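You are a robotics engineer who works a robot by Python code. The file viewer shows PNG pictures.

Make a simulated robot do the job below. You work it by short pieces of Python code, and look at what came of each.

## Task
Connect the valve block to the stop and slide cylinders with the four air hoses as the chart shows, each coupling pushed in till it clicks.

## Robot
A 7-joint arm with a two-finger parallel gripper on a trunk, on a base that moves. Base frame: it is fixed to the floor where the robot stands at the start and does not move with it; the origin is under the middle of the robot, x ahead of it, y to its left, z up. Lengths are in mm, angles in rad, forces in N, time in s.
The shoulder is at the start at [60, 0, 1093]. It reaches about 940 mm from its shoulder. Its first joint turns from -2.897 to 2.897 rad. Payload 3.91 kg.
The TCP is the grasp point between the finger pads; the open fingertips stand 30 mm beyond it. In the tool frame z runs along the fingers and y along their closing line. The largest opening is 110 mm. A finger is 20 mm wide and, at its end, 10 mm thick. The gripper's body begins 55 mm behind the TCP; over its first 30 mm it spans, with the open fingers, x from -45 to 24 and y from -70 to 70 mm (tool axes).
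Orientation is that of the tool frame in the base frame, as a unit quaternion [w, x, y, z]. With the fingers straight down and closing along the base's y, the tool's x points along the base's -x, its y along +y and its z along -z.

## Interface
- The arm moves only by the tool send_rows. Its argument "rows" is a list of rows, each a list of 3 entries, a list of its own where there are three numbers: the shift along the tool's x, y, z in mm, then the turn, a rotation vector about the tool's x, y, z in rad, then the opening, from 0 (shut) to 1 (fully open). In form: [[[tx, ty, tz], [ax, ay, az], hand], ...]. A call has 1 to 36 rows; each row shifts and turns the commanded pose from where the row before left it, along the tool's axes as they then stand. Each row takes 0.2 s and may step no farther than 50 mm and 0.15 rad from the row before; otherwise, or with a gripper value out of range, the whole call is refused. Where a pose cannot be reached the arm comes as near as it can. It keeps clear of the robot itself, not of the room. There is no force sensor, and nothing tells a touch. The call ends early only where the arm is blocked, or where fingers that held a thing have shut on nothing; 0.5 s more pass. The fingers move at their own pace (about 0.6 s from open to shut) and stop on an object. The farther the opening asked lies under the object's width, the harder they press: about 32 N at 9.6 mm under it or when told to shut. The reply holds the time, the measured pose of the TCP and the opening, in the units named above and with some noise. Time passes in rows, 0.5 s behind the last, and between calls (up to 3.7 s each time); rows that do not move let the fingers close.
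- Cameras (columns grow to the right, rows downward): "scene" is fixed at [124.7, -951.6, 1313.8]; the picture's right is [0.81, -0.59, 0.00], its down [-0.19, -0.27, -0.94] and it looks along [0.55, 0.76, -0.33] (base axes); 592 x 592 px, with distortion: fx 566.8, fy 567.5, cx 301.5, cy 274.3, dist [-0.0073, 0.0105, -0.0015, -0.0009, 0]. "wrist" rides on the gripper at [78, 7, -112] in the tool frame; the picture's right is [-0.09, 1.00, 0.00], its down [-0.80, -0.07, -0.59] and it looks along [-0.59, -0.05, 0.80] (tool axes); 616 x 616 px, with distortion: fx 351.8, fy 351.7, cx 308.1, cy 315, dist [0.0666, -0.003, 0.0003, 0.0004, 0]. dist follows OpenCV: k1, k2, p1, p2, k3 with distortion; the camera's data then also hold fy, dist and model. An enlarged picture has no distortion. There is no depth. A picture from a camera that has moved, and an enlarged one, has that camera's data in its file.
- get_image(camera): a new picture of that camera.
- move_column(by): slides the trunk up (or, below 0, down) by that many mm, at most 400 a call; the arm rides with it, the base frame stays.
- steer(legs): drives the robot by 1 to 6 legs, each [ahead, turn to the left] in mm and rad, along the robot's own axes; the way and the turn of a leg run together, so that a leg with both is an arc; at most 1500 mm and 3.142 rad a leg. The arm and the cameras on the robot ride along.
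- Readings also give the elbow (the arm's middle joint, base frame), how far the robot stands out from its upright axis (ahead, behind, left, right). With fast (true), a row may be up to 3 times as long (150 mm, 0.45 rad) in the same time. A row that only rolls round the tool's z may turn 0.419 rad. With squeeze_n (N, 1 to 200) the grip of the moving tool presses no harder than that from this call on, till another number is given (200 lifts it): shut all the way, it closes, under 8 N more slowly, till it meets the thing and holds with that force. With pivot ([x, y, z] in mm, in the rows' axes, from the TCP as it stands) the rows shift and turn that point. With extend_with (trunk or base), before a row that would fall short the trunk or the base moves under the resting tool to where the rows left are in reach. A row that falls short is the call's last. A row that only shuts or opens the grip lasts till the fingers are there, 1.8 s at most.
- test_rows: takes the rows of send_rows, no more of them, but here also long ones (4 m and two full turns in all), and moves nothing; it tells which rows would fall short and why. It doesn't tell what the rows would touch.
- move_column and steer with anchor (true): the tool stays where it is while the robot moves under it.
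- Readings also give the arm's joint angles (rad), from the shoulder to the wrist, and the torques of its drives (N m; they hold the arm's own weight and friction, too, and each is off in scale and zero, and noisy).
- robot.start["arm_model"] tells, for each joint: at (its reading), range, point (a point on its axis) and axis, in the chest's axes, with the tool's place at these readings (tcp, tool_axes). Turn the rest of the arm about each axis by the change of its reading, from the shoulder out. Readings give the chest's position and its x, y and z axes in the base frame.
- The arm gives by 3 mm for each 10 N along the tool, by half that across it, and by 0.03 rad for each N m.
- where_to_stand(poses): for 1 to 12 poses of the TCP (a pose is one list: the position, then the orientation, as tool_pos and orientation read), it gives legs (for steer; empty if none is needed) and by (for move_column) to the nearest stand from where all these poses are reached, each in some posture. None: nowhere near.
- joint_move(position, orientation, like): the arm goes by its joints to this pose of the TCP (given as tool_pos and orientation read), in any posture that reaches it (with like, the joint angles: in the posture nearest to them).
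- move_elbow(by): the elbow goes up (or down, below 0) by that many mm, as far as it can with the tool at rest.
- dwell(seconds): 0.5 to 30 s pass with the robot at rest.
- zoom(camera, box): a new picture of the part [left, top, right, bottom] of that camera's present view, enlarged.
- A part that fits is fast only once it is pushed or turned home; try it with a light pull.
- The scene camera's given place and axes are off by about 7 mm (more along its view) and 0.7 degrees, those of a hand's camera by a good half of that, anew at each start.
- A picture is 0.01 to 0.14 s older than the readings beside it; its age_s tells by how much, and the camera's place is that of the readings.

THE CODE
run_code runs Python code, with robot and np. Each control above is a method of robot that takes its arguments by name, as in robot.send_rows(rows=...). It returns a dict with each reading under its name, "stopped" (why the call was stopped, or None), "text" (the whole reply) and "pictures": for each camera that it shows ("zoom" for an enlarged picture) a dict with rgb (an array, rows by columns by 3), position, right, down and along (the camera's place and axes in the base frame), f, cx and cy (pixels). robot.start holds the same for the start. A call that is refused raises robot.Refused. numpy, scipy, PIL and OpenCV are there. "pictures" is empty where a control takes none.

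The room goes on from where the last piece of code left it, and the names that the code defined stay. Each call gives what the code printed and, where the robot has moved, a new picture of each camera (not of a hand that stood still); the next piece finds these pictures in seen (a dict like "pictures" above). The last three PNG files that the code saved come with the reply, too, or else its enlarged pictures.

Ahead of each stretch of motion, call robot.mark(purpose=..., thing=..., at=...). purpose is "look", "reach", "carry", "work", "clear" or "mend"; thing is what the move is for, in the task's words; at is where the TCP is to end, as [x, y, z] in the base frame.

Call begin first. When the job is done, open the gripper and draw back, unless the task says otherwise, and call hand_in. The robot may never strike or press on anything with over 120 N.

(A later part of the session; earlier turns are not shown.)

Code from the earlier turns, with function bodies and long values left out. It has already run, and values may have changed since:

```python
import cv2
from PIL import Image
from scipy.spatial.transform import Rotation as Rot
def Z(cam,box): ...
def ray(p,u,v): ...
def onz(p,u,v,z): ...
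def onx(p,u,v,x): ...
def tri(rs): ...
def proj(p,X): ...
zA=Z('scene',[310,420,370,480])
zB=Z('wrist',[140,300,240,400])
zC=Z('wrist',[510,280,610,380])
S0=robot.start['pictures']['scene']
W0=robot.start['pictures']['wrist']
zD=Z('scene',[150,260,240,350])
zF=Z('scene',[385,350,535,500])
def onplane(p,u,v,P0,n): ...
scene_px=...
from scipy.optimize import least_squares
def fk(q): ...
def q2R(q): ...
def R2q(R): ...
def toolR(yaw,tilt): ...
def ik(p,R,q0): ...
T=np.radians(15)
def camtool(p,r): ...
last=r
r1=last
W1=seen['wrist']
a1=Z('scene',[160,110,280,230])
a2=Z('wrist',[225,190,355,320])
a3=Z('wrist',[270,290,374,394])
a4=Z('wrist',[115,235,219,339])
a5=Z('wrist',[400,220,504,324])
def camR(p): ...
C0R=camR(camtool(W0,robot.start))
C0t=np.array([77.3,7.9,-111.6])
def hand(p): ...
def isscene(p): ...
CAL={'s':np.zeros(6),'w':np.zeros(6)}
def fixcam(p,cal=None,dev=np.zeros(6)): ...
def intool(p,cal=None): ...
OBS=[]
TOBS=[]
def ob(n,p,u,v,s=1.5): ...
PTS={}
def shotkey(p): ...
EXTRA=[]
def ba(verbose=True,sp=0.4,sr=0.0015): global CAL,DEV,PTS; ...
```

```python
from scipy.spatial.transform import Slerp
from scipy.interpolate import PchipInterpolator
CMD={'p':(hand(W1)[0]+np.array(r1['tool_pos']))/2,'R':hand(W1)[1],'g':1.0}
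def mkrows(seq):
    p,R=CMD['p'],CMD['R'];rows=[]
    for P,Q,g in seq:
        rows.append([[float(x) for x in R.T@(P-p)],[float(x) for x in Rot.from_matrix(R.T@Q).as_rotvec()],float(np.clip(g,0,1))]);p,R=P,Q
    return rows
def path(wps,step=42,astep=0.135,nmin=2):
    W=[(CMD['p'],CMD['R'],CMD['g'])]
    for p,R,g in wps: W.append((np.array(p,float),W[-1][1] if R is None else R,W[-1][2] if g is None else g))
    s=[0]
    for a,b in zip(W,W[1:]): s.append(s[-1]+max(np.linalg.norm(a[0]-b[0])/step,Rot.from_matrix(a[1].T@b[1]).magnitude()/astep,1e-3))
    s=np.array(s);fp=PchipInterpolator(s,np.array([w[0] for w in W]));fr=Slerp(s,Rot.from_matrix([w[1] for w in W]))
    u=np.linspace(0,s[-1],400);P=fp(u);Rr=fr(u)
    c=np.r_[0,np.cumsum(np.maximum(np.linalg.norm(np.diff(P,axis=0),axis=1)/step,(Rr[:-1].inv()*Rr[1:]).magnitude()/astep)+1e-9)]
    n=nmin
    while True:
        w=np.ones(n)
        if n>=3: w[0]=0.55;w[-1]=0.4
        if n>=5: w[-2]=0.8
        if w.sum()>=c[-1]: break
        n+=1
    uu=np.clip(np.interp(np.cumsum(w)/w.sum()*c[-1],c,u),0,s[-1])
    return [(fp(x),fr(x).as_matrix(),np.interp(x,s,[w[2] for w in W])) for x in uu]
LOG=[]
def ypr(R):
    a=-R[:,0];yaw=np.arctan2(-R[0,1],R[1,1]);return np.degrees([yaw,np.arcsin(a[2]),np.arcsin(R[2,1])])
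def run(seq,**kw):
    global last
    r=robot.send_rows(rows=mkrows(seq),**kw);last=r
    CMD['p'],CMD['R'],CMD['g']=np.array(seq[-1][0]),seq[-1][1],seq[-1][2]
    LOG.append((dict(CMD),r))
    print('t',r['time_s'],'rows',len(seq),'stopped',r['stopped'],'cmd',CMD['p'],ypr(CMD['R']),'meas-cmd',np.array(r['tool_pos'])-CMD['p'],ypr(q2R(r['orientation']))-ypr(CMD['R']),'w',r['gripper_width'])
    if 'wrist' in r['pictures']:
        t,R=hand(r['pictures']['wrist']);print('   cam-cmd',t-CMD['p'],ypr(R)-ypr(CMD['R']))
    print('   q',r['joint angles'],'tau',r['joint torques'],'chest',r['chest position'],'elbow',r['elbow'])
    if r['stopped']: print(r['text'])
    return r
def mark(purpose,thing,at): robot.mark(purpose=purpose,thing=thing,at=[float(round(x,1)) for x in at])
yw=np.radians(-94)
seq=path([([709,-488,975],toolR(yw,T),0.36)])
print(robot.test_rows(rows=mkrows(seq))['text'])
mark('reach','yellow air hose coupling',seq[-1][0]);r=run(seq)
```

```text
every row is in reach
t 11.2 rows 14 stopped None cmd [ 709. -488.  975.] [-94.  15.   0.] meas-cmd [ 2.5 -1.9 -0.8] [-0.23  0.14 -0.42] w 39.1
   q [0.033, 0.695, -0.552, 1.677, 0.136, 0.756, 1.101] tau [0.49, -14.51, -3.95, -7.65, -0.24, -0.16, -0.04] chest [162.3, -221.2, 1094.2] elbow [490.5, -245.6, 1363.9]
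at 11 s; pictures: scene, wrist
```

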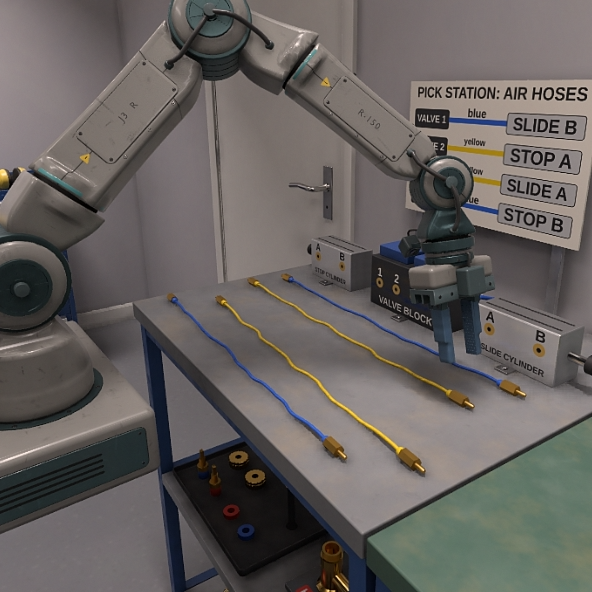

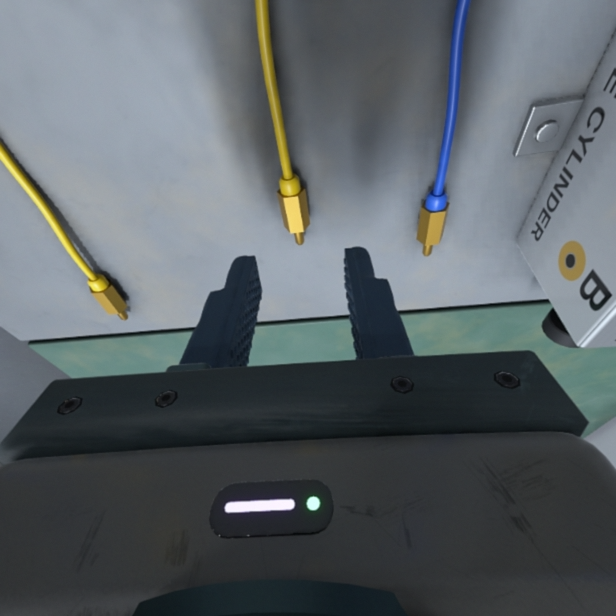

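```python
W2=seen['wrist'];r2=last
print(hand(W2)[0],ypr(hand(W2)[1]),r2['tool_pos'])
b1=Z('wrist',[243,160,347,264])
b2=Z('wrist',[380,170,484,274])
b3=Z('wrist',[55,240,159,344])
```

```text
[ 710.42 -488.92  974.35] [-94.13  15.22  -0.27] [711.5, -489.9, 974.2]
at 11 s; pictures: 033_zoom.png, 034_zoom.png, 035_zoom.png
```

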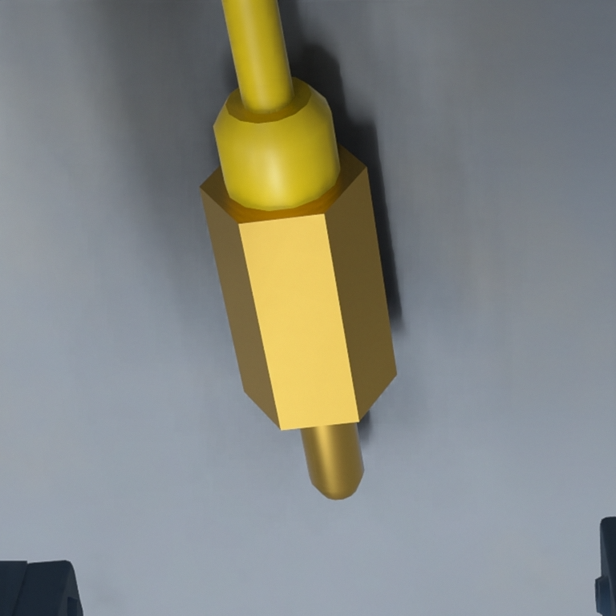

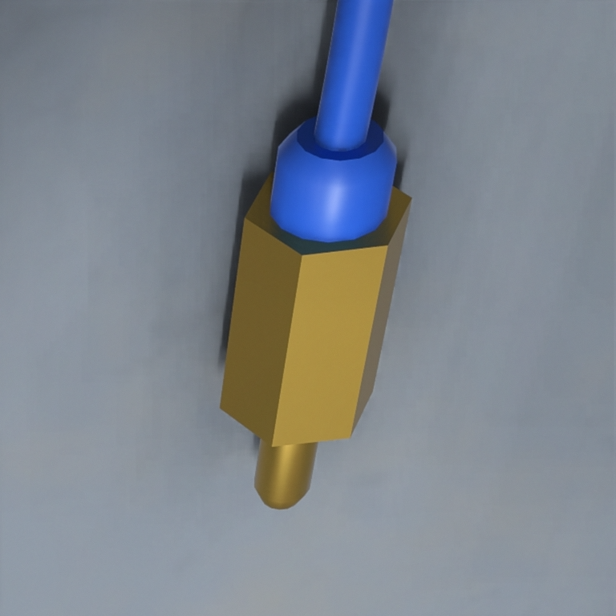

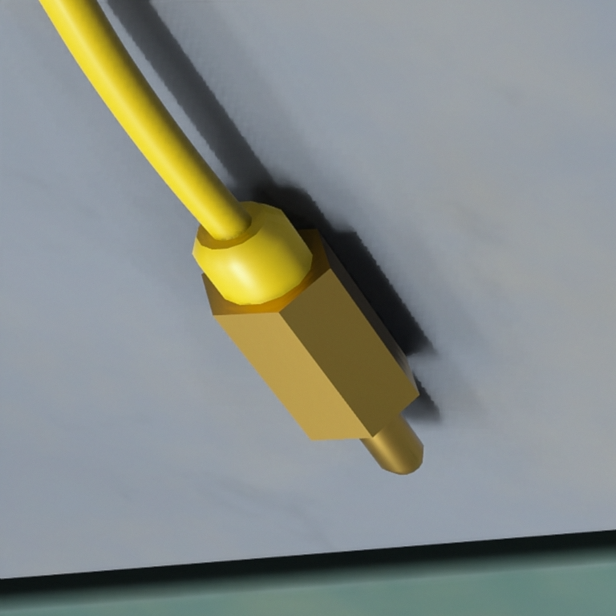

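```python
b4=Z('wrist',[505,200,609,304])
b5=Z('scene',[415,320,513,418])
b6=Z('scene',[470,315,568,413])
```

```text
at 11 s; pictures: 036_zoom.png, 037_zoom.png, 038_zoom.png
```

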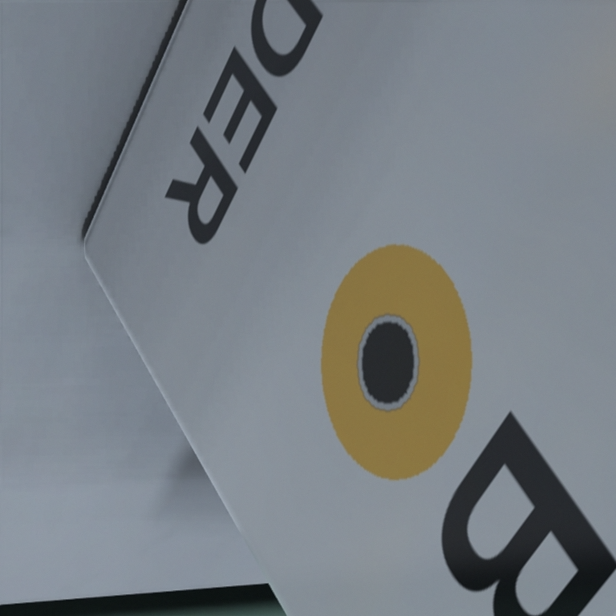

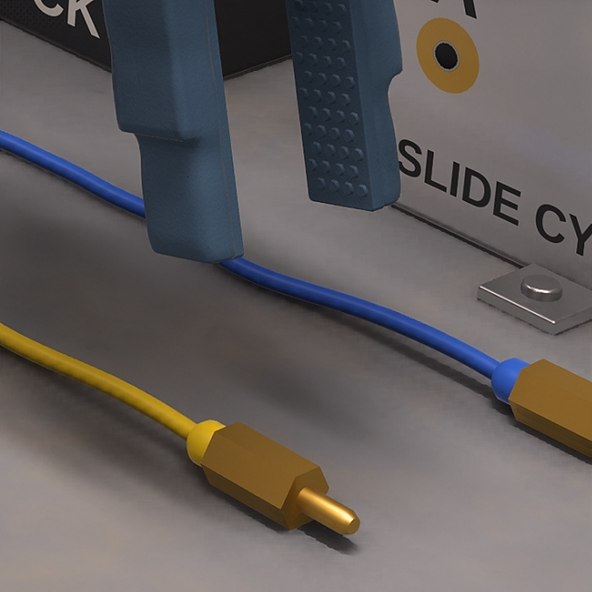

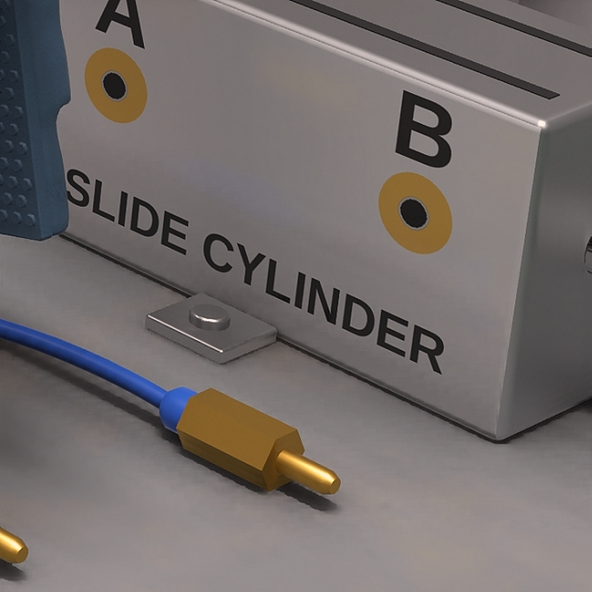

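```python
for n,uv in zip(['f','f2','b','b2'],[(281,430),(358,421),(239,223),(325,213.5)]): ob('Y2n_'+n,b1,*uv)
for n,uv in zip(['f','f2','b','b2'],[(296,476),(320,466),(215,432),(238,422)]): ob('Y2n_'+n,b5,*uv)
for n,uv in zip(['f','f2','b','b2'],[(273,446),(351,437),(302,255),(387,246)]): ob('B2n_'+n,b2,*uv)
for n,uv in zip(['f','f2','b','b2'],[(272,439),(296,429),(189,398),(213,388)]): ob('B2n_'+n,b6,*uv)
for n,uv in zip(['f','f2','b2'],[(311,440),(371,437),(279,312)]): ob('Y1n_'+n,b3,*uv)
ob('SlB',b4,388.5,362.5);ob('SlB',b6,413.5,213)
for P,p,u,v in [([10,19.6,30],b5,309,199),([-10,19.6,30],b5,372,211),([-10,-19.6,30],b5,244,257),([10,-19.6,30],b1,72,559),([10,19.6,30],b1,601,517)]:
    TOBS.append((np.array(P,float),p,W2,u,v,3))
def flat(P):
    z=np.array([P[n][2] for n in P if n[:2] in('B1','B2','Y1','Y2') and '_' in n]);return (z-z.mean())/0.5
EXTRA=[flat]
ba(sp=0.7,sr=0.002)
```

```text
cost 41.87246085483672 n 87
scene [10.39 13.67 -6.66 10.99 10.    8.63] +- [1.24 1.25 1.3  1.17 1.42 1.87]
wrist [ 2.21  3.28 -1.95  4.5   2.71  1.97] +- [0.33 0.33 0.31 1.75 1.97 1.53]
  dev [ 0.01  0.19 -0.12 -0.65 -0.01  1.98]
  dev [ 0.5  -0.42  0.03  0.4   0.77  0.55]
  dev [-0.65  0.05  0.18  0.02  0.45 -3.04]
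  B1f_b [536.02  87.44 893.09] +- [1.6  1.56 0.84]
  B1f_f [538.09 111.53 893.11] +- [1.66 1.65 0.85]
  B1f_f2 [546.   111.4  892.95] +- [1.68 1.66 0.85]
  B1n_b [ 494.13 -472.46  892.85] +- [0.59 0.66 0.75]
  B1n_b2 [ 502.1  -473.09  893.16] +- [0.6  0.66 0.76]
  B1n_f [ 492.22 -496.42  893.18] +- [0.59 0.66 0.75]
  B1n_f2 [ 500.31 -497.06  893.17] +- [0.59 0.66 0.76]
  B2n_b [ 779.97 -515.84  893.14] +- [0.72 0.77 0.78]
  B2n_b2 [ 787.98 -516.33  893.07] +- [0.73 0.78 0.79]
  B2n_f [ 779.25 -539.37  893.43] +- [0.72 0.78 0.79]
  B2n_f2 [ 787.3  -539.81  893.25] +- [0.73 0.79 0.79]
  SlB [ 840.67 -530.49  929.25] +- [0.8  0.84 0.76]
  Y1n_b2 [ 559.38 -544.66  892.92] +- [0.61 0.67 0.75]
  Y1n_f [ 548.32 -567.58  892.73] +- [0.61 0.67 0.76]
  Y1n_f2 [ 556.43 -568.27  892.9 ] +- [0.62 0.68 0.76]
  Y2n_b [ 699.89 -491.53  892.97] +- [0.65 0.69 0.76]
  Y2n_b2 [ 707.95 -491.88  893.08] +- [0.65 0.68 0.74]
  Y2n_f [ 698.96 -515.37  893.19] +- [0.64 0.7  0.76]
  Y2n_f2 [ 706.83 -515.66  893.14] +- [0.65 0.7  0.74]
  cornerL [476.46 151.23 875.84] +- [2.75 3.25 3.  ]
  cornerR [ 439.56 -604.65  876.7 ] +- [1.17 1.04 2.03]
  big Y2n_b2 (277, 156, 1) [-2.21  1.14]
  big [-10.  55.  30.] (132, 349, 3) [-0.63  2.4 ]
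  big [10.  19.6 30. ] (601, 517, 3) [-2.27 -0.92]
at 11 s; pictures: none, as the robot has not moved
```

```python
T=np.radians(6);GP=np.array([-1.5,0,25.4]);zt=879.1
OFF=np.array([0.8,-0.9,-0.5])
Rg=toolR(np.radians(-92.3),T);pg=np.array([703.4,-503.6,886.1])-Rg@GP-OFF
mark('reach','yellow air hose coupling',pg)
r=run(path([(pg+[0,0,18],Rg,0.3),(pg,Rg,0.28)],step=30))
c1=Z('scene',[415,340,513,438]);c2=Z('wrist',[230,200,370,340])
print(hand(c2)[0]-pg)
```

```text
t 12.4 rows 4 stopped None cmd [ 702.77 -498.56  911.7 ] [-92.3   6.    0. ] meas-cmd [ 1.53 -1.94 -0.4 ] [-0.22  0.25 -0.11] w 31.4
   q [0.222, 0.78, -0.394, 1.66, 0.267, 0.714, 0.922] tau [0.61, -14.06, -2.81, -6.98, 0.11, -0.17, -0.05] chest [162.0, -220.8, 1094.3] elbow [502.1, -298.1, 1339.5]
[-0.37 -0.91 -0.16]
at 12 s; pictures: scene, wrist, 040_zoom.png, 041_zoom.png
```

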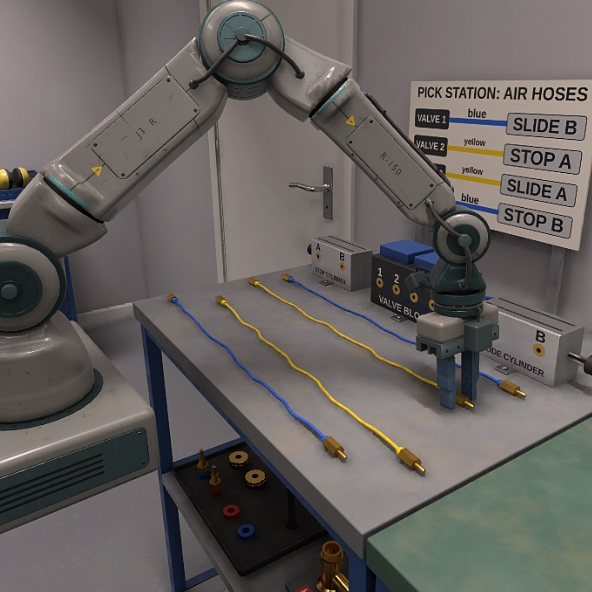

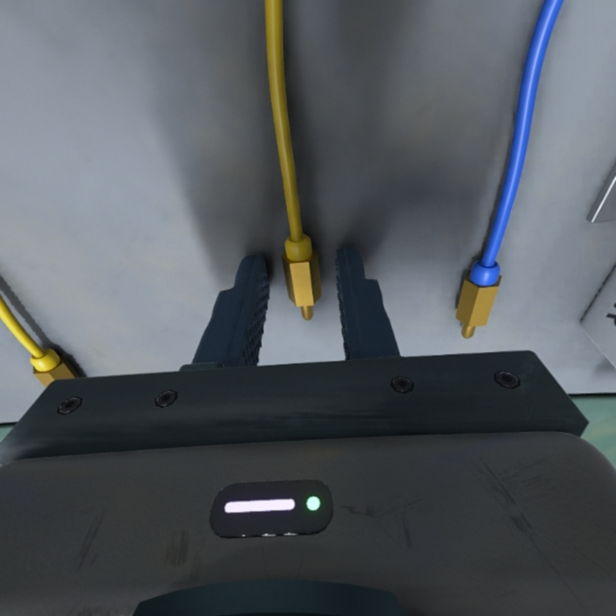

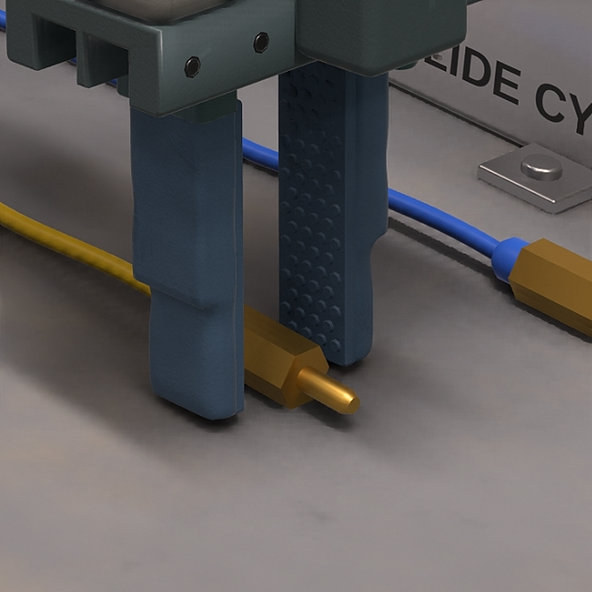

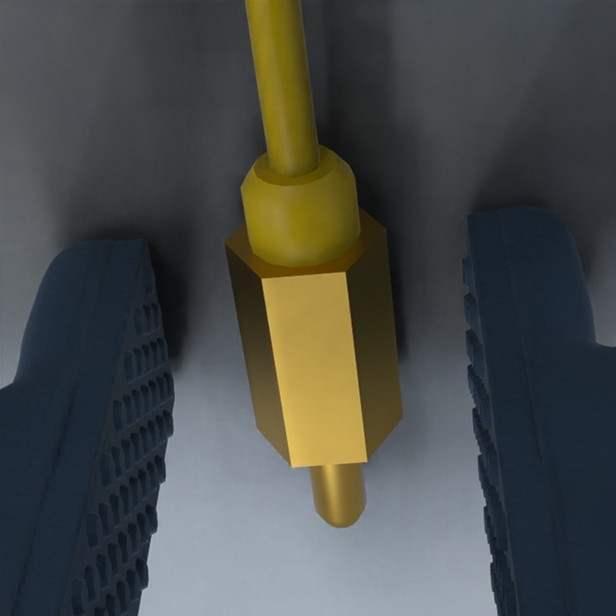

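```python
for n,uv in zip(['f','f2','b','b2'],[(291.5,466.5),(366.5,462),(262,278.5),(345.5,272.5)]): ob('Y2n_'+n,c2,*uv)
for P,p,u,v in [([-10,15.6,30],c1,343,366),([-10,-15.6,30],c1,244,412),([10,-15.6,30],c2,147,239),([10,15.6,30],c2,467,213)]:
    TOBS.append((np.array(P,float),p,c2,u,v,3))
ba(False,sp=0.7,sr=0.002);print(PTS['SlB'],PTS['Y2n_f'],DEV)
r=run([(CMD['p'],CMD['R'],0)])
c3=Z('scene',[415,340,513,438]);c4=Z('wrist',[250,225,354,329])
PORT={}
for k,(p,u,v) in scene_px.items():
    PORT[k]=onz(fixcam(p),u,v,PTS['SlB'][2]);print(k,PORT[k])
d=PORT['StA']-PORT['SlB'];print(np.degrees(np.arctan2(-d[0],d[1])))
```

```text
cost 51.24927793734513 n 103
scene [10.94 14.14 -6.93 11.17 10.26  9.28] +- [1.18 1.14 1.27 1.14 1.32 1.81]
wrist [ 2.16  3.17 -1.88  4.15  2.93  1.43] +- [0.3  0.31 0.3  1.69 1.84 1.46]
  big Y2n_b2 (277, 156, 1) [-2.34  1.15]
  big [-10.  55.  30.] (132, 349, 3) [-0.53  2.6 ]
  big [10.  19.6 30. ] (601, 517, 3) [-2.18 -0.8 ]
  big [10.  15.6 30. ] (467, 213, 3) [-2.65 -0.53]
[ 840.15 -529.9   929.24] [ 698.55 -514.81  893.19] {(np.float64(115.8), np.float64(-269.8), np.float64(1350.2)): array([-0.01,  0.18, -0.11, -0.  ,  0.  ,  0.  ]), (np.float64(279.1), np.float64(-489.4), np.float64(1349.7)): array([ 0.5 , -0.3 , -0.08,  0.  ,  0.  ,  0.  ]), (np.float64(714.7), np.float64(-410.9), np.float64(1014.0)): array([ 0.44, -0.52,  0.13, -0.  , -0.  , -0.  ]), (np.float64(726.2), np.float64(-385.9), np.float64(1061.7)): array([-1.08,  0.45,  0.16,  0.  ,  0.  , -0.  ]), None: array([0., 0., 0., 0., 0., 0.])}
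t 12.9 rows 1 stopped None cmd [ 702.77 -498.56  911.7 ] [-92.3   6.    0. ] meas-cmd [ 1.63 -1.84 -0.4 ] [-0.14  0.08 -0.11] w 14.5
   q [0.223, 0.778, -0.393, 1.662, 0.267, 0.712, 0.922] tau [-0.05, -14.77, -3.52, -7.07, -0.13, 0.02, 0.0] chest [162.2, -221.0, 1094.2] elbow [502.1, -298.1, 1339.5]
StA [866.    36.38 929.24]
StB [861.74 -52.97 929.24]
V1 [ 856.93 -174.58  929.24]
V2 [ 854.38 -222.71  929.24]
V3 [ 852.69 -270.19  929.24]
V4 [ 850.87 -317.47  929.24]
SlA [ 844.85 -440.21  929.24]
SlB [ 841.11 -529.77  929.24]
-2.5168170762504563
at 13 s; pictures: scene, wrist, 044_zoom.png, 045_zoom.png
```

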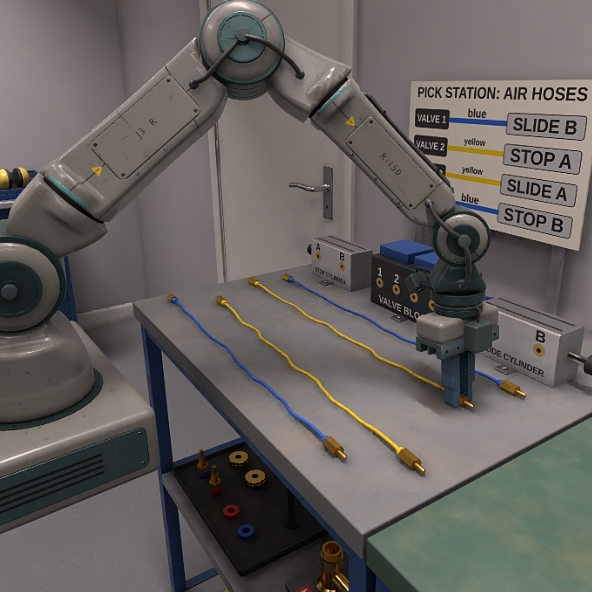

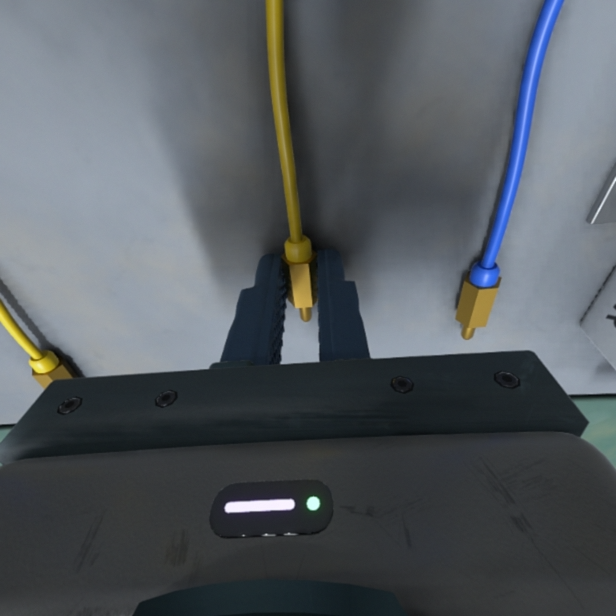

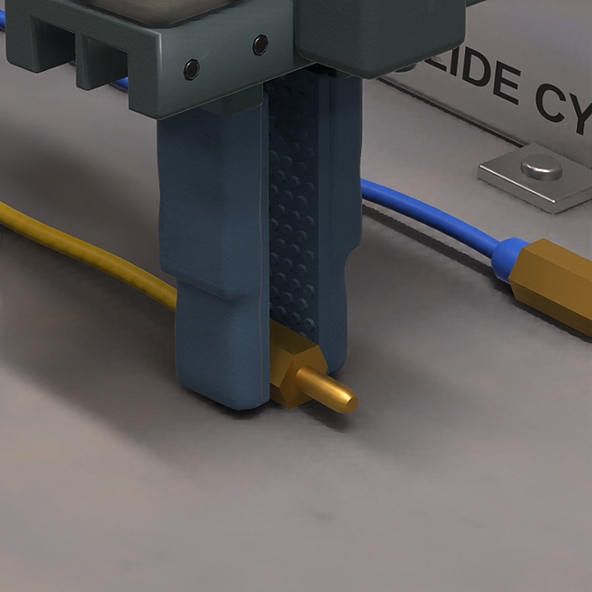

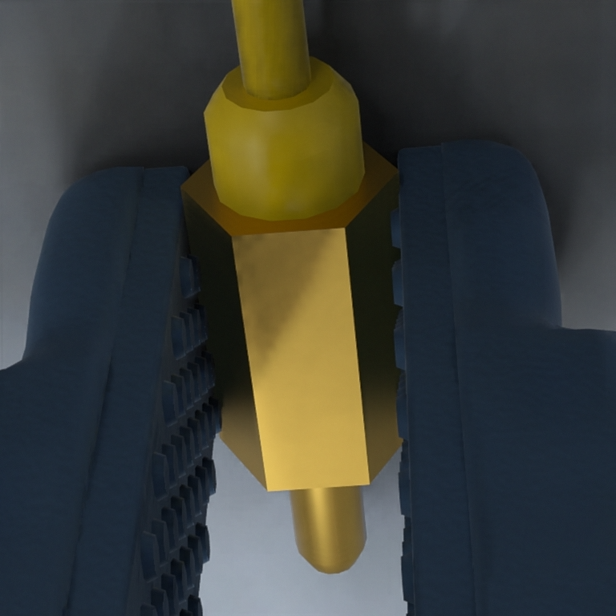

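```python
YAW=np.radians(-2.5);AX=np.array([np.cos(YAW),np.sin(YAW),0]);LAT=np.array([-AX[1],AX[0],0]);UP=np.array([0,0,1.])
Ri=toolR(YAW,T)
pp=PORT['SlA']-[1,0,0]-36*AX-Ri@GP-np.array([0,-0.9,-0.3])
p0=CMD['p']
mark('carry','yellow air hose coupling to slide cylinder port A',pp)
r=run(path([(p0+[3,8,28],toolR(np.radians(-85),T),0),(pp-22*AX+[0,0,3],toolR(YAW-0.2,T),0),(pp,Ri,0)],step=30))
def zoomat(cam,X,half):
    p=fixcam(S0) if cam=='scene' else None
    u,v=proj(p,X);u=np.clip(u,half,592-half);v=np.clip(v,half,592-half)
    return Z(cam,[u-half,v-half,u+half,v+half])
d1=zoomat('scene',PORT['SlA']-20*AX,49);d2=Z('wrist',[235,230,375,370])
print(hand(d2)[0]-pp,ypr(hand(d2)[1]))
```

```text
t 15.9 rows 13 stopped None cmd [ 803.74 -437.56  954.65] [-2.5  6.   0. ] meas-cmd [ 1.16 -1.44 -0.95] [-0.36  0.08  0.15] w 14.5
   q [0.421, 0.794, 0.065, 1.408, -0.012, 0.841, -0.312] tau [0.57, -17.17, -0.24, -8.81, 0.08, -0.13, 0.04] chest [162.4, -220.9, 1094.2] elbow [495.8, -338.6, 1336.9]
[ 0.   -1.58 -1.28] [-2.7   6.08  0.35]
at 16 s; pictures: scene, wrist, 048_zoom.png, 049_zoom.png
```

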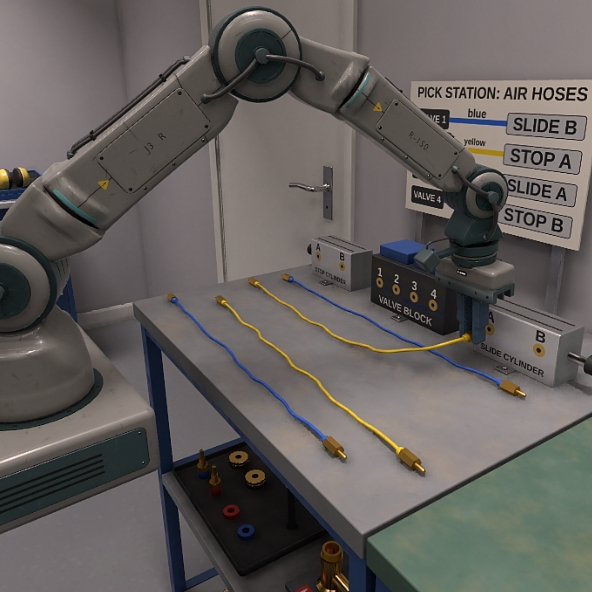

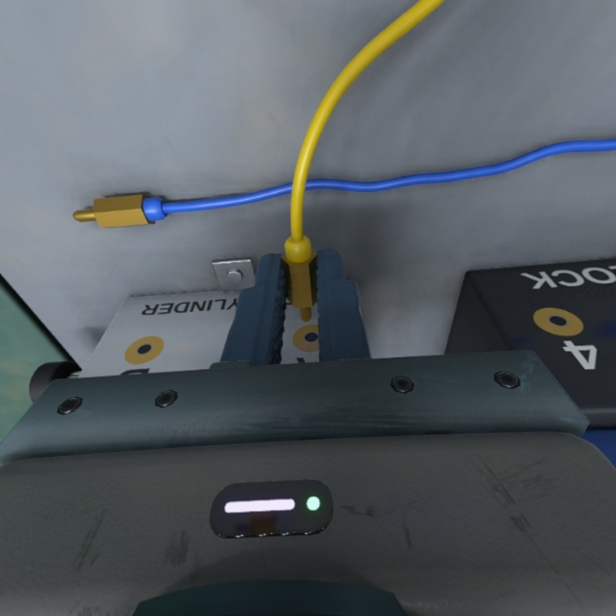

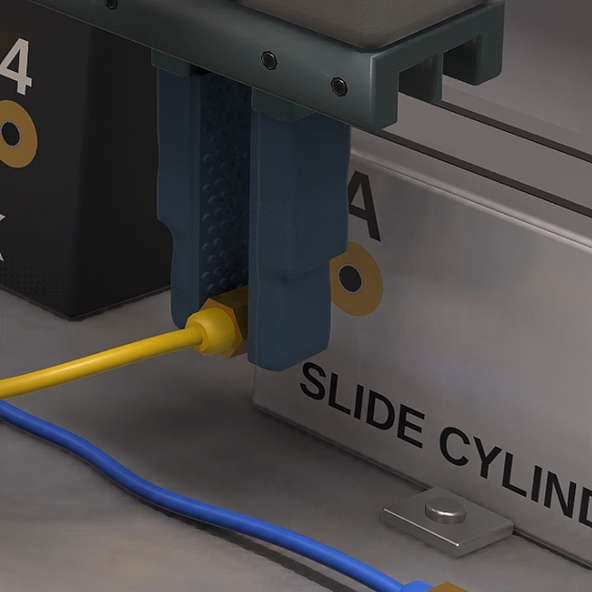

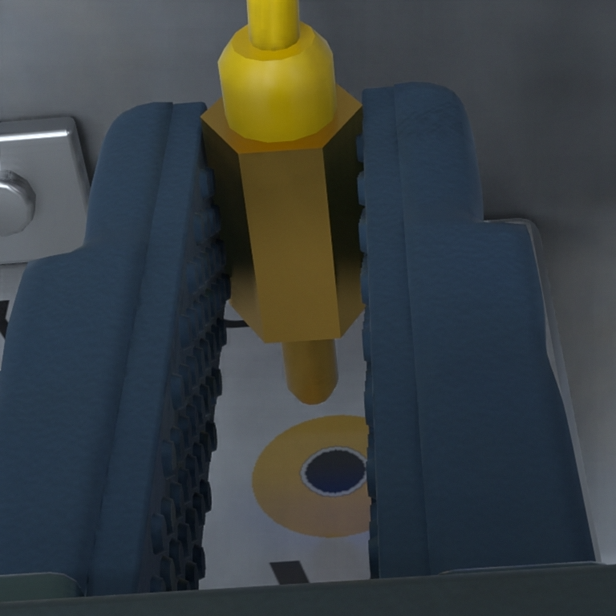

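```python
d3=Z('wrist',[92,298,196,402]);d4=Z('wrist',[506,270,610,374]);d5=Z('wrist',[68,160,172,264])
def findport(p,uv,n=None):
    # centre of the brass ring's inner opening, with its outer edge as a check
    im=p['rgb'].astype(float);s=(im[...,0]-im[...,2])/(im[...,0]+im[...,2]+10)
    s=cv2.GaussianBlur(s,(0,0),0.8);c=np.array(uv,float)
    from scipy.ndimage import map_coordinates
    for it in range(2):
        pts=[]
        for a in np.linspace(0,2*np.pi,72,endpoint=False):
            rr=np.arange(1,70,0.25);xy=c+rr[:,None]*[np.cos(a),np.sin(a)]
            v=map_coordinates(s,[xy[:,1],xy[:,0]],order=1);k=np.nonzero(v>0.11)[0]
            if len(k): pts.append(xy[k[0]])
        pts=np.array(pts,np.float32);e=cv2.fitEllipse(pts);c=np.array(e[0])
    return c,np.round(e[1],1),len(pts)
for k,p in [('SlA',d2),('SlB',d3),('V4',d4),('SlA',d1),('SlB',b4),('SlB',b6),('SlA',b6)]:
    uv=proj(fixcam(p),PORT[k]);print(k,uv,findport(p,uv))
```

```text
SlA [331.48 468.57] (array([334.9, 471.7]), array([51.5, 69.8]), 62)
SlB [293.58 303.07] (array([305.06, 301.85]), array([ 58.3, 100.8]), 72)
V4 [326.86 295.56] (array([313.4 , 299.76]), array([ 61.2, 117.8]), 72)
SlA [350.16 278.43] (array([349.83, 278.29]), array([22.2, 30.7]), 72)
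SlB [386.84 362.11] (array([387.7 , 362.18]), array([61.7, 97.3]), 72)
SlB [414.3  213.07] (array([413.13, 212.98]), array([25.3, 34.2]), 72)
SlA [114.57  85.74] (array([113.91,  85.43]), array([21.7, 30.4]), 72)
at 16 s; pictures: 051_zoom.png, 052_zoom.png, 053_zoom.png
```

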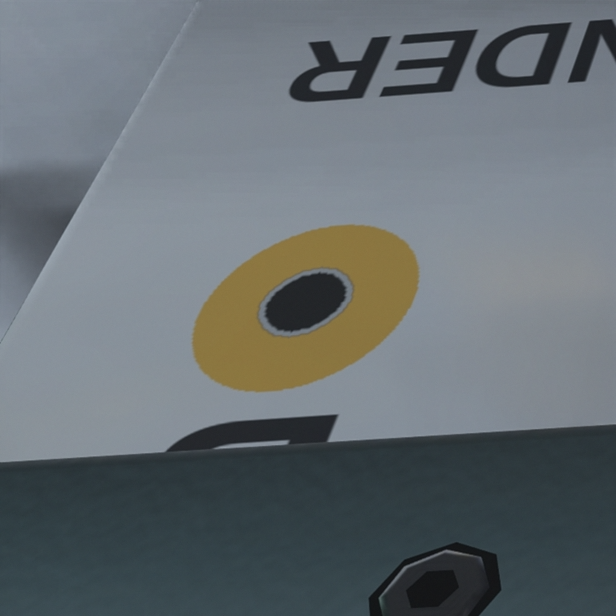

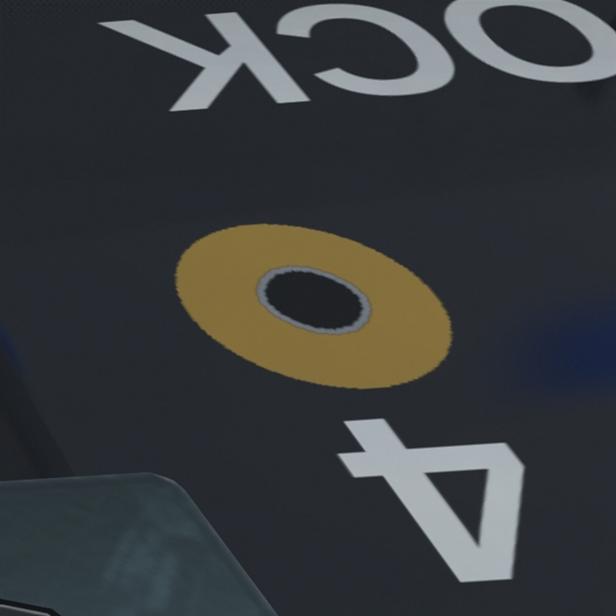

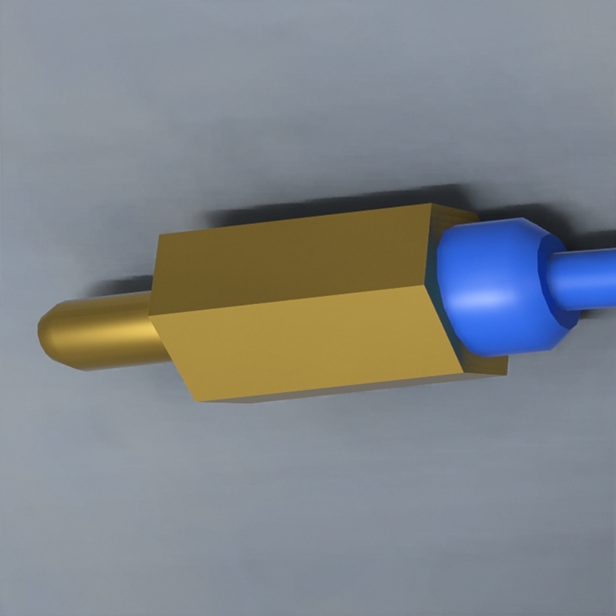

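```python
ob('SlA',d2,335.3,471.3,1);ob('SlA',d1,349.8,278.3,0.7);ob('SlB',d3,305.3,302,1.2);ob('V4',d4,313.5,299.8,1.2)
for k in ['V1','V2','V3','V4','StA','StB']:
    p,u,v=scene_px[k];c,_,_=findport(p,(u,v));print(k,c);ob(k,p,*c,0.7);scene_px[k]=(p,*c)
for n,uv in zip(['f','f2','b','b2'],[(149,316),(196,402),(424,285.5),(463,372.5)]): ob('B2n_'+n,d5,*uv)
def portz(P):
    z=np.array([P[n][2] for n in P if n in scene_px]);return (z-z.mean())/0.3
EXTRA=[flat,portz]
ba(False,sp=0.7,sr=0.002)
for k in PORT:
    PORT[k]=PTS[k] if k in PTS else onz(fixcam(scene_px[k][0]),*scene_px[k][1:],PTS['SlB'][2])
    print(k,PORT[k],PORT[k]@AX,PORT[k]@LAT)
print(PTS['B2n_f'],DEV[shotkey(d2)]*[1,1,1,1e3,1e3,1e3])
HS=14/np.sqrt(3)
HEX={'f':[12,-HS/2,7],'f2':[12,HS/2,7],'b':[-12,-HS/2,7],'b2':[-12,HS/2,7],'sb':[-12,-HS,0],'sb2':[-12,HS,0],'sf':[12,-HS,0],'sf2':[12,HS,0],'lb':[-12,-HS/2,-7],'lb2':[-12,HS/2,-7]}
def fitheld(p,uvs,extra=None):
    c=intool(p);R0=toolR(0,T).T
    def f(x):
        R=R0@Rot.from_rotvec(x[3:]).as_matrix()
        return np.r_[np.ravel([proj(c,x[:3]+R@HEX[k])-uv for k,uv in uvs.items()]),(x[:3]-GP)/[2,0.5,0.5],x[3:]/[0.1,0.02,0.02]]
    s=least_squares(f,np.r_[GP,0,0,0]);print('held',s.x[:3],np.degrees(s.x[3:]),'res',np.abs(s.fun[:-6]).max().round(1))
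    return s.x[:3],R0@Rot.from_rotvec(s.x[3:]).as_matrix()
def handtrue(p):
    t,R=hand(p);d=DEV.get(shotkey(p),np.zeros(6));return t+d[:3],Rot.from_rotvec(d[3:]).as_matrix()@R
fitheld(c4,{'f':(267.5,491),'f2':(369,485),'b':(232,235.5),'b2':(344.5,228),'sb':(181,187),'sb2':(398,171)})
hp,hR=fitheld(d2,{'f':(263.5,342),'f2':(340,337.5),'b':(239,154),'b2':(323,148.5),'sb':(201,117),'sb2':(362,106)})
def report(p,port):
    t,R=handtrue(p);tip=t+R@(hp+hR@[26,0,0]);a=R@hR[:,0];e=PORT[port]-tip
    print('port - tip: along',round(e@AX,2),'lat',round(e@LAT,2),'up',round(e[2],2),'pin yaw,pitch',np.degrees([np.arctan2(a[1],a[0]),np.arcsin(a[2])]));return e
e=report(d2,'SlA')
# pin length
cc=np.mean([PTS['B2n_'+k] for k in['f','f2','b','b2']],0)-[0,0,7]
print(onz(fixcam(b6),334,485,cc[2])-cc,onz(fixcam(d5,None,DEV[shotkey(d5)]),44,333,cc[2])-cc)
t,R=handtrue(d2);print({k:proj(fixcam(d1),t+R@(hp+hR@HEX[k])) for k in['b','b2','sb','lb']})
```

```text
V1 [ 88.03 260.63]
V2 [162.92 292.96]
V3 [243.33 326.72]
V4 [329.95 363.33]
StA [151.83 270.92]
StB [309.27 340.8 ]
cost 56.255275869093616 n 118
scene [10.65 14.39 -7.16 11.36 10.08  8.41] +- [1.11 1.07 1.17 1.05 1.16 1.56]
wrist [ 2.4   3.04 -2.1   3.3   2.32  1.15] +- [0.27 0.28 0.28 1.55 1.61 1.37]
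  big Y2n_b2 (277, 156, 1) [-2.52  1.15]
  big [-10. -55.  30.] (439, 364, 3) [2.   1.56]
  big [-10.  55.  30.] (132, 349, 3) [-0.99  2.52]
  big [10.  19.6 30. ] (601, 517, 3) [-2.29 -0.7 ]
  big [10.  15.6 30. ] (467, 213, 3) [-2.71 -0.45]
StA [867.06  37.03 929.04] 864.6173845907787 74.81578340877637
StB [861.19 -55.03 929.04] 862.7669764000511 -17.410669504857392
V1 [ 857.58 -174.38  929.04] 864.3679052331065 -136.80874073049108
V2 [ 855.08 -222.38  929.04] 863.9638571152099 -184.86784716604473
V3 [ 853.34 -269.59  929.04] 864.2852840003651 -232.11366968373454
V4 [ 851.06 -317.67  929.19] 864.1115184926798 -280.24564237293833
SlA [ 845.29 -440.19  929.07] 863.6886249217667 -402.90162304508004
SlB [ 840.95 -529.75  929.04] 863.2562390159051 -492.56131307641607
[ 779.4  -538.82  893.15] [-1.08 -0.28  0.66  0.42 -0.26  0.59]
held [-1.49 -0.15 26.24] [-0.07 -0.54 -0.51] res 1.3
held [-1.32 -0.16 26.12] [-0.24  0.27 -0.87] res 1.4
port - tip: along 12.54 lat 1.57 up 0.96 pin yaw,pitch [-3.53 -0.18]
[ -0.12 -25.51   0.  ] [ -1.28 -26.51   0.  ]
{'b': array([233.6 , 310.54]), 'b2': array([209.27, 299.21]), 'sb': array([243.49, 341.48]), 'lb': array([228.86, 360.67])}
at 16 s; pictures: none, as the robot has not moved
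```

```python
YAW=np.radians(-2.6);AX=np.array([np.cos(YAW),np.sin(YAW),0]);LAT=np.array([-AX[1],AX[0],0])
def force(r,r0):
    P,R,pts,axs=fk(np.array(r['joint angles']));X=P+R@GP
    J=np.cross(axs,X-pts)/1000
    dt=np.array(r['joint torques'])-r0['joint torques']
    return np.linalg.lstsq(J,dt,rcond=None)[0]
def insert(port,thing,along,lat,up,over=1.0,dyaw=0):
    R1=Rot.from_rotvec([0,0,np.radians(dyaw)]).as_matrix()@CMD['R']
    tipt=GP+toolR(0,T).T@[26,0,0]
    p=CMD['p']+CMD['R']@tipt-R1@tipt+lat*LAT+up*UP
    ds=[along*0.45,along-2,along+2,along+6,along+10,along+13,along+14+over]
    mark('work',thing,p+ds[-1]*AX)
    return run([(p+d*AX,R1,0) for d in ds])
rpre=last
r=insert('SlA','yellow air hose coupling into slide cylinder port A',12.7,1.55,0.55,over=1.0,dyaw=0.5)
print('F',force(r,rpre))
e1=zoomat('scene',PORT['SlA']-20*AX,49);e2=Z('wrist',[250,235,354,339])
print(hand(e2)[0]-CMD['p'],ypr(hand(e2)[1]))
```

```text
t 17.6 rows 7 stopped None cmd [ 831.47 -437.53  955.2 ] [-2.  6.  0.] meas-cmd [-3.37 -2.57 -1.3 ] [-0.07 -0.5  -0.02] w 14.5
   q [0.4, 0.857, 0.061, 1.283, -0.021, 0.915, -0.307] tau [-2.52, -17.92, 2.09, -13.73, 0.68, -2.01, 0.01] chest [160.4, -220.2, 1093.6] elbow [511.6, -338.7, 1315.1]
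F [13.19 -0.12 -1.46]
[-4.47 -2.54 -1.32] [-1.86  5.48  0.09]
at 18 s; pictures: scene, wrist, 055_zoom.png, 056_zoom.png
```

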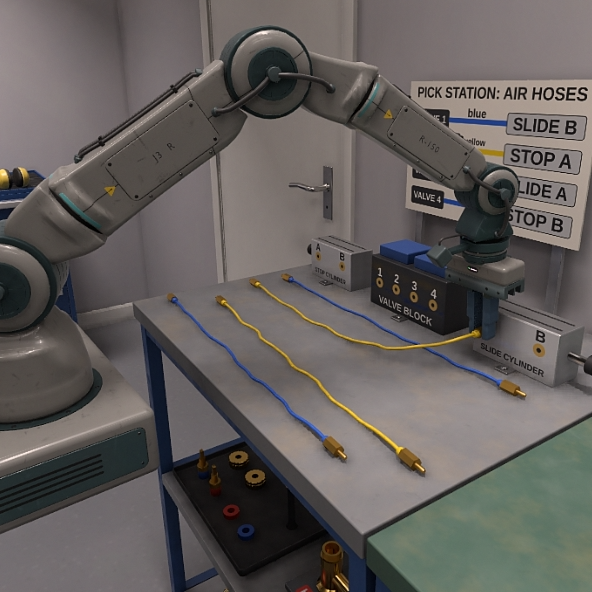

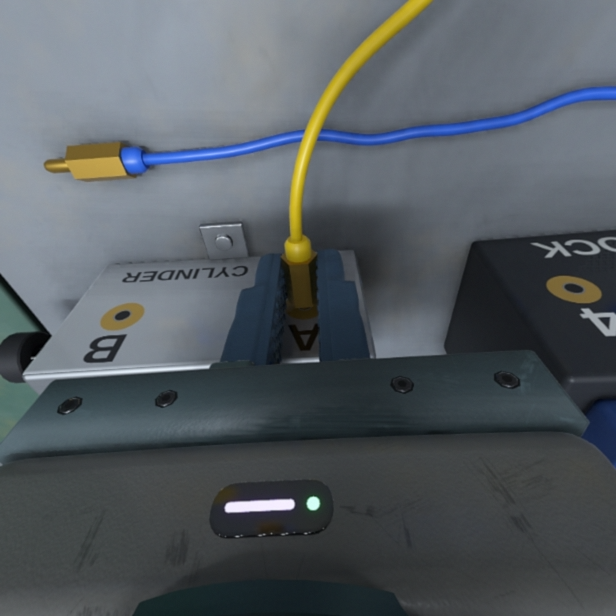

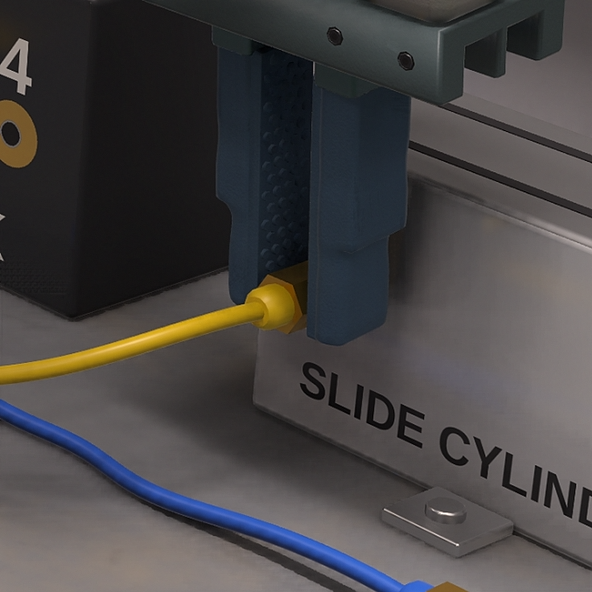

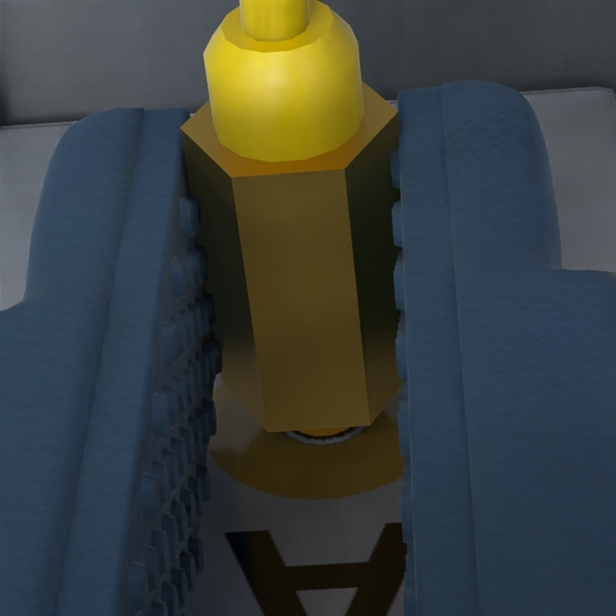

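```python
hp,hR=fitheld(e2,{'f':(267,432),'f2':(369,426),'b':(232,177),'b2':(344.5,169.5),'sb':(181,128),'sb2':(398,112)})
report(e2,'SlA')
def along(ds,g=0):
    p=CMD['p'].copy();return run([(p+d*AX,CMD['R'],g) for d in ds])
mark('work','yellow air hose coupling into slide cylinder port A',CMD['p']+5*AX)
r=along([2.5,5]);print('F',force(r,rpre))
e1=zoomat('scene',PORT['SlA']-20*AX,49);e2=Z('wrist',[250,235,354,339]);report(e2,'SlA')
```

```text
held [-1.44 -0.16 26.19] [-0.09 -0.38 -0.56] res 1.3
port - tip: along -11.65 lat 0.7 up 1.19 pin yaw,pitch [-2.42 -0.14]
t 18.2 rows 2 stopped None cmd [ 836.47 -437.76  955.2 ] [-2.  6.  0.] meas-cmd [-5.57 -1.54 -1.  ] [-0.07 -0.61 -0.02] w 14.5
   q [0.398, 0.867, 0.059, 1.26, -0.021, 0.925, -0.305] tau [-2.41, -18.43, 2.34, -14.39, 0.84, -2.21, 0.02] chest [160.7, -220.2, 1093.6] elbow [513.8, -336.9, 1310.4]
F [14.33 -0.44 -0.88]
port - tip: along -15.22 lat 0.71 up 0.91 pin yaw,pitch [-2.42 -0.2 ]
at 18 s; pictures: scene, wrist, 059_zoom.png, 060_zoom.png
```

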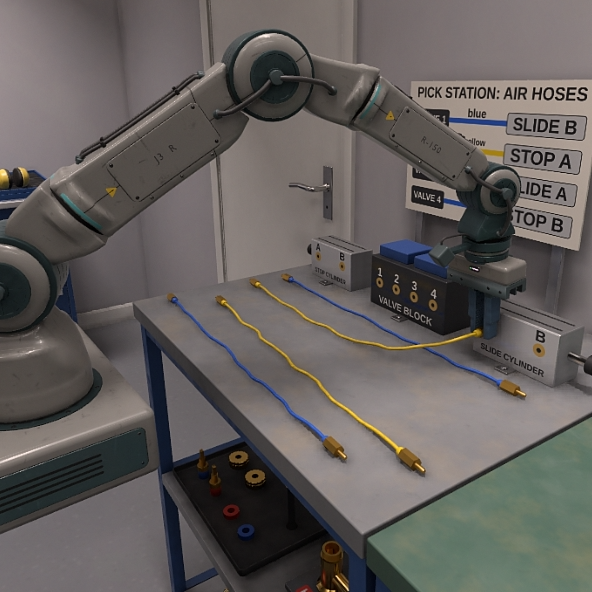

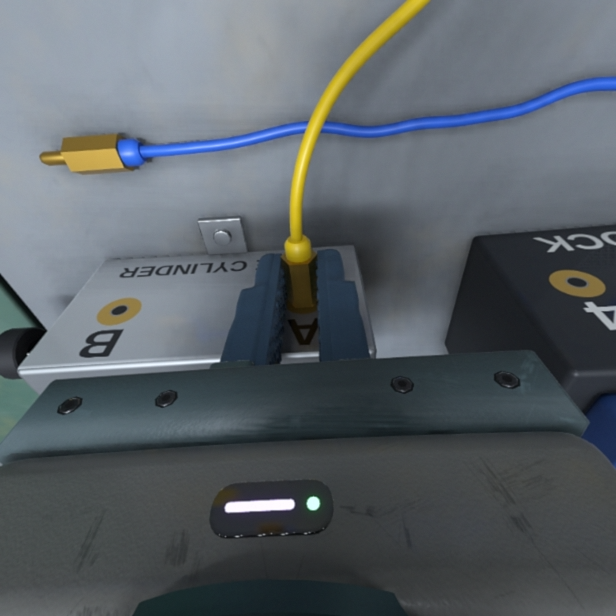

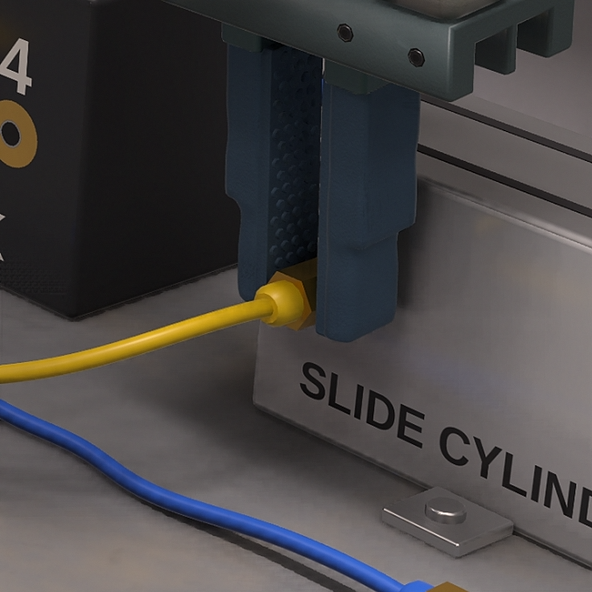

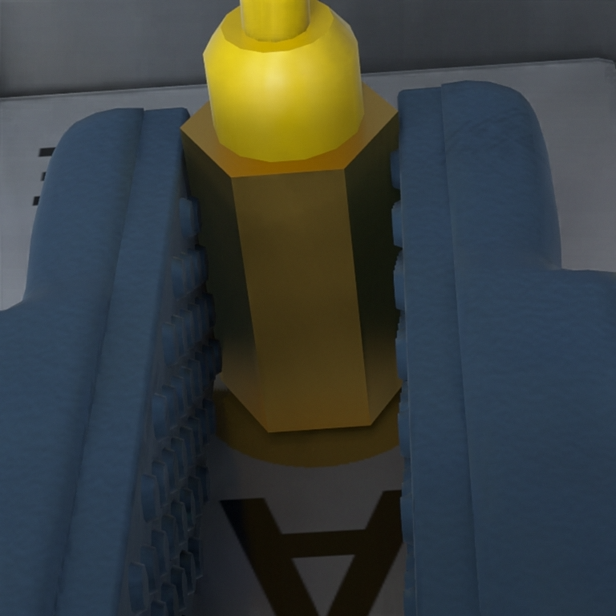

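```python
c=fixcam(b4,None,DEV[shotkey(b4)])
print('ring',[np.linalg.norm(onplane(c,u,v,PORT['SlB'],AX)-onplane(c,388,362.3,PORT['SlB'],AX)).round(2) for u,v in [(321,362),(472,362),(397,244),(395,480),(388,314),(388,411),(388,321),(388,404)]])
c=fixcam(e2);t,R=handtrue(e2)
top=t+R@(hp+hR@[12,0,7]);ring=onz(c,320,467,top[2]+3);print('gap if ring r=10',(ring-top)@AX)
def crop(p,box,name,k=4,gain=1.0):
    im=np.clip(p['rgb'][box[1]:box[3],box[0]:box[2]]*gain,0,255).astype(np.uint8)
    Image.fromarray(im).resize((im.shape[1]*k,im.shape[0]*k),Image.BICUBIC).save(name)
crop(e1,[240,240,340,340],'c.png',6,1.5)
print({k:(proj(fixcam(e1),PORT['SlA']+np.column_stack([AX,LAT,UP])@(np.array(HEX[k])-[12,0,0]))-240+.5)*6-.5 for k in['b','b2','sb','lb']})
```

```text
ring [np.float64(9.5), np.float64(10.69), np.float64(10.06), np.float64(10.16), np.float64(4.12), np.float64(4.18), np.float64(3.53), np.float64(3.58)]
gap if ring r=10 1.3228512456496104
{'b': array([375.25, 249.14]), 'b2': array([226.38, 184.65]), 'sb': array([435.81, 431.04]), 'lb': array([346.43, 546.05])}
at 18 s; pictures: c.png
```

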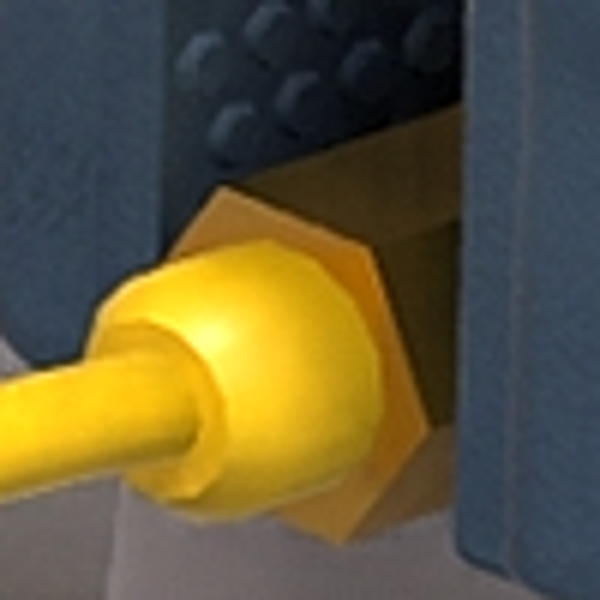

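```python
mark('work','light pull on the yellow coupling in slide cylinder port A',CMD['p']-8.5*AX)
r=along([-4.5,-8.5]);print('F',force(r,rpre))
e3=zoomat('scene',PORT['SlA']-20*AX,49);e4=Z('wrist',[250,235,354,339]);report(e4,'SlA')
crop(e3,[240,240,340,340],'c.png',6,1.5);Image.fromarray(e4['rgb']).save('w.png')
```

```text
t 18.9 rows 2 stopped None cmd [ 827.97 -437.38  955.2 ] [-2.  6.  0.] meas-cmd [ 2.53 -1.72 -1.4 ] [-0.09  0.43 -0.34] w 14.5
   q [0.4, 0.85, 0.061, 1.295, -0.019, 0.888, -0.305] tau [-0.86, -16.29, 0.4, -6.98, 0.04, 1.16, -0.07] chest [162.5, -220.8, 1093.7] elbow [511.0, -335.3, 1316.3]
F [-4.04  3.3  -0.02]
port - tip: along -16.69 lat -0.79 up 1.48 pin yaw,pitch [-2.51  0.81]
at 19 s; pictures: scene, wrist, c.png, w.png
```

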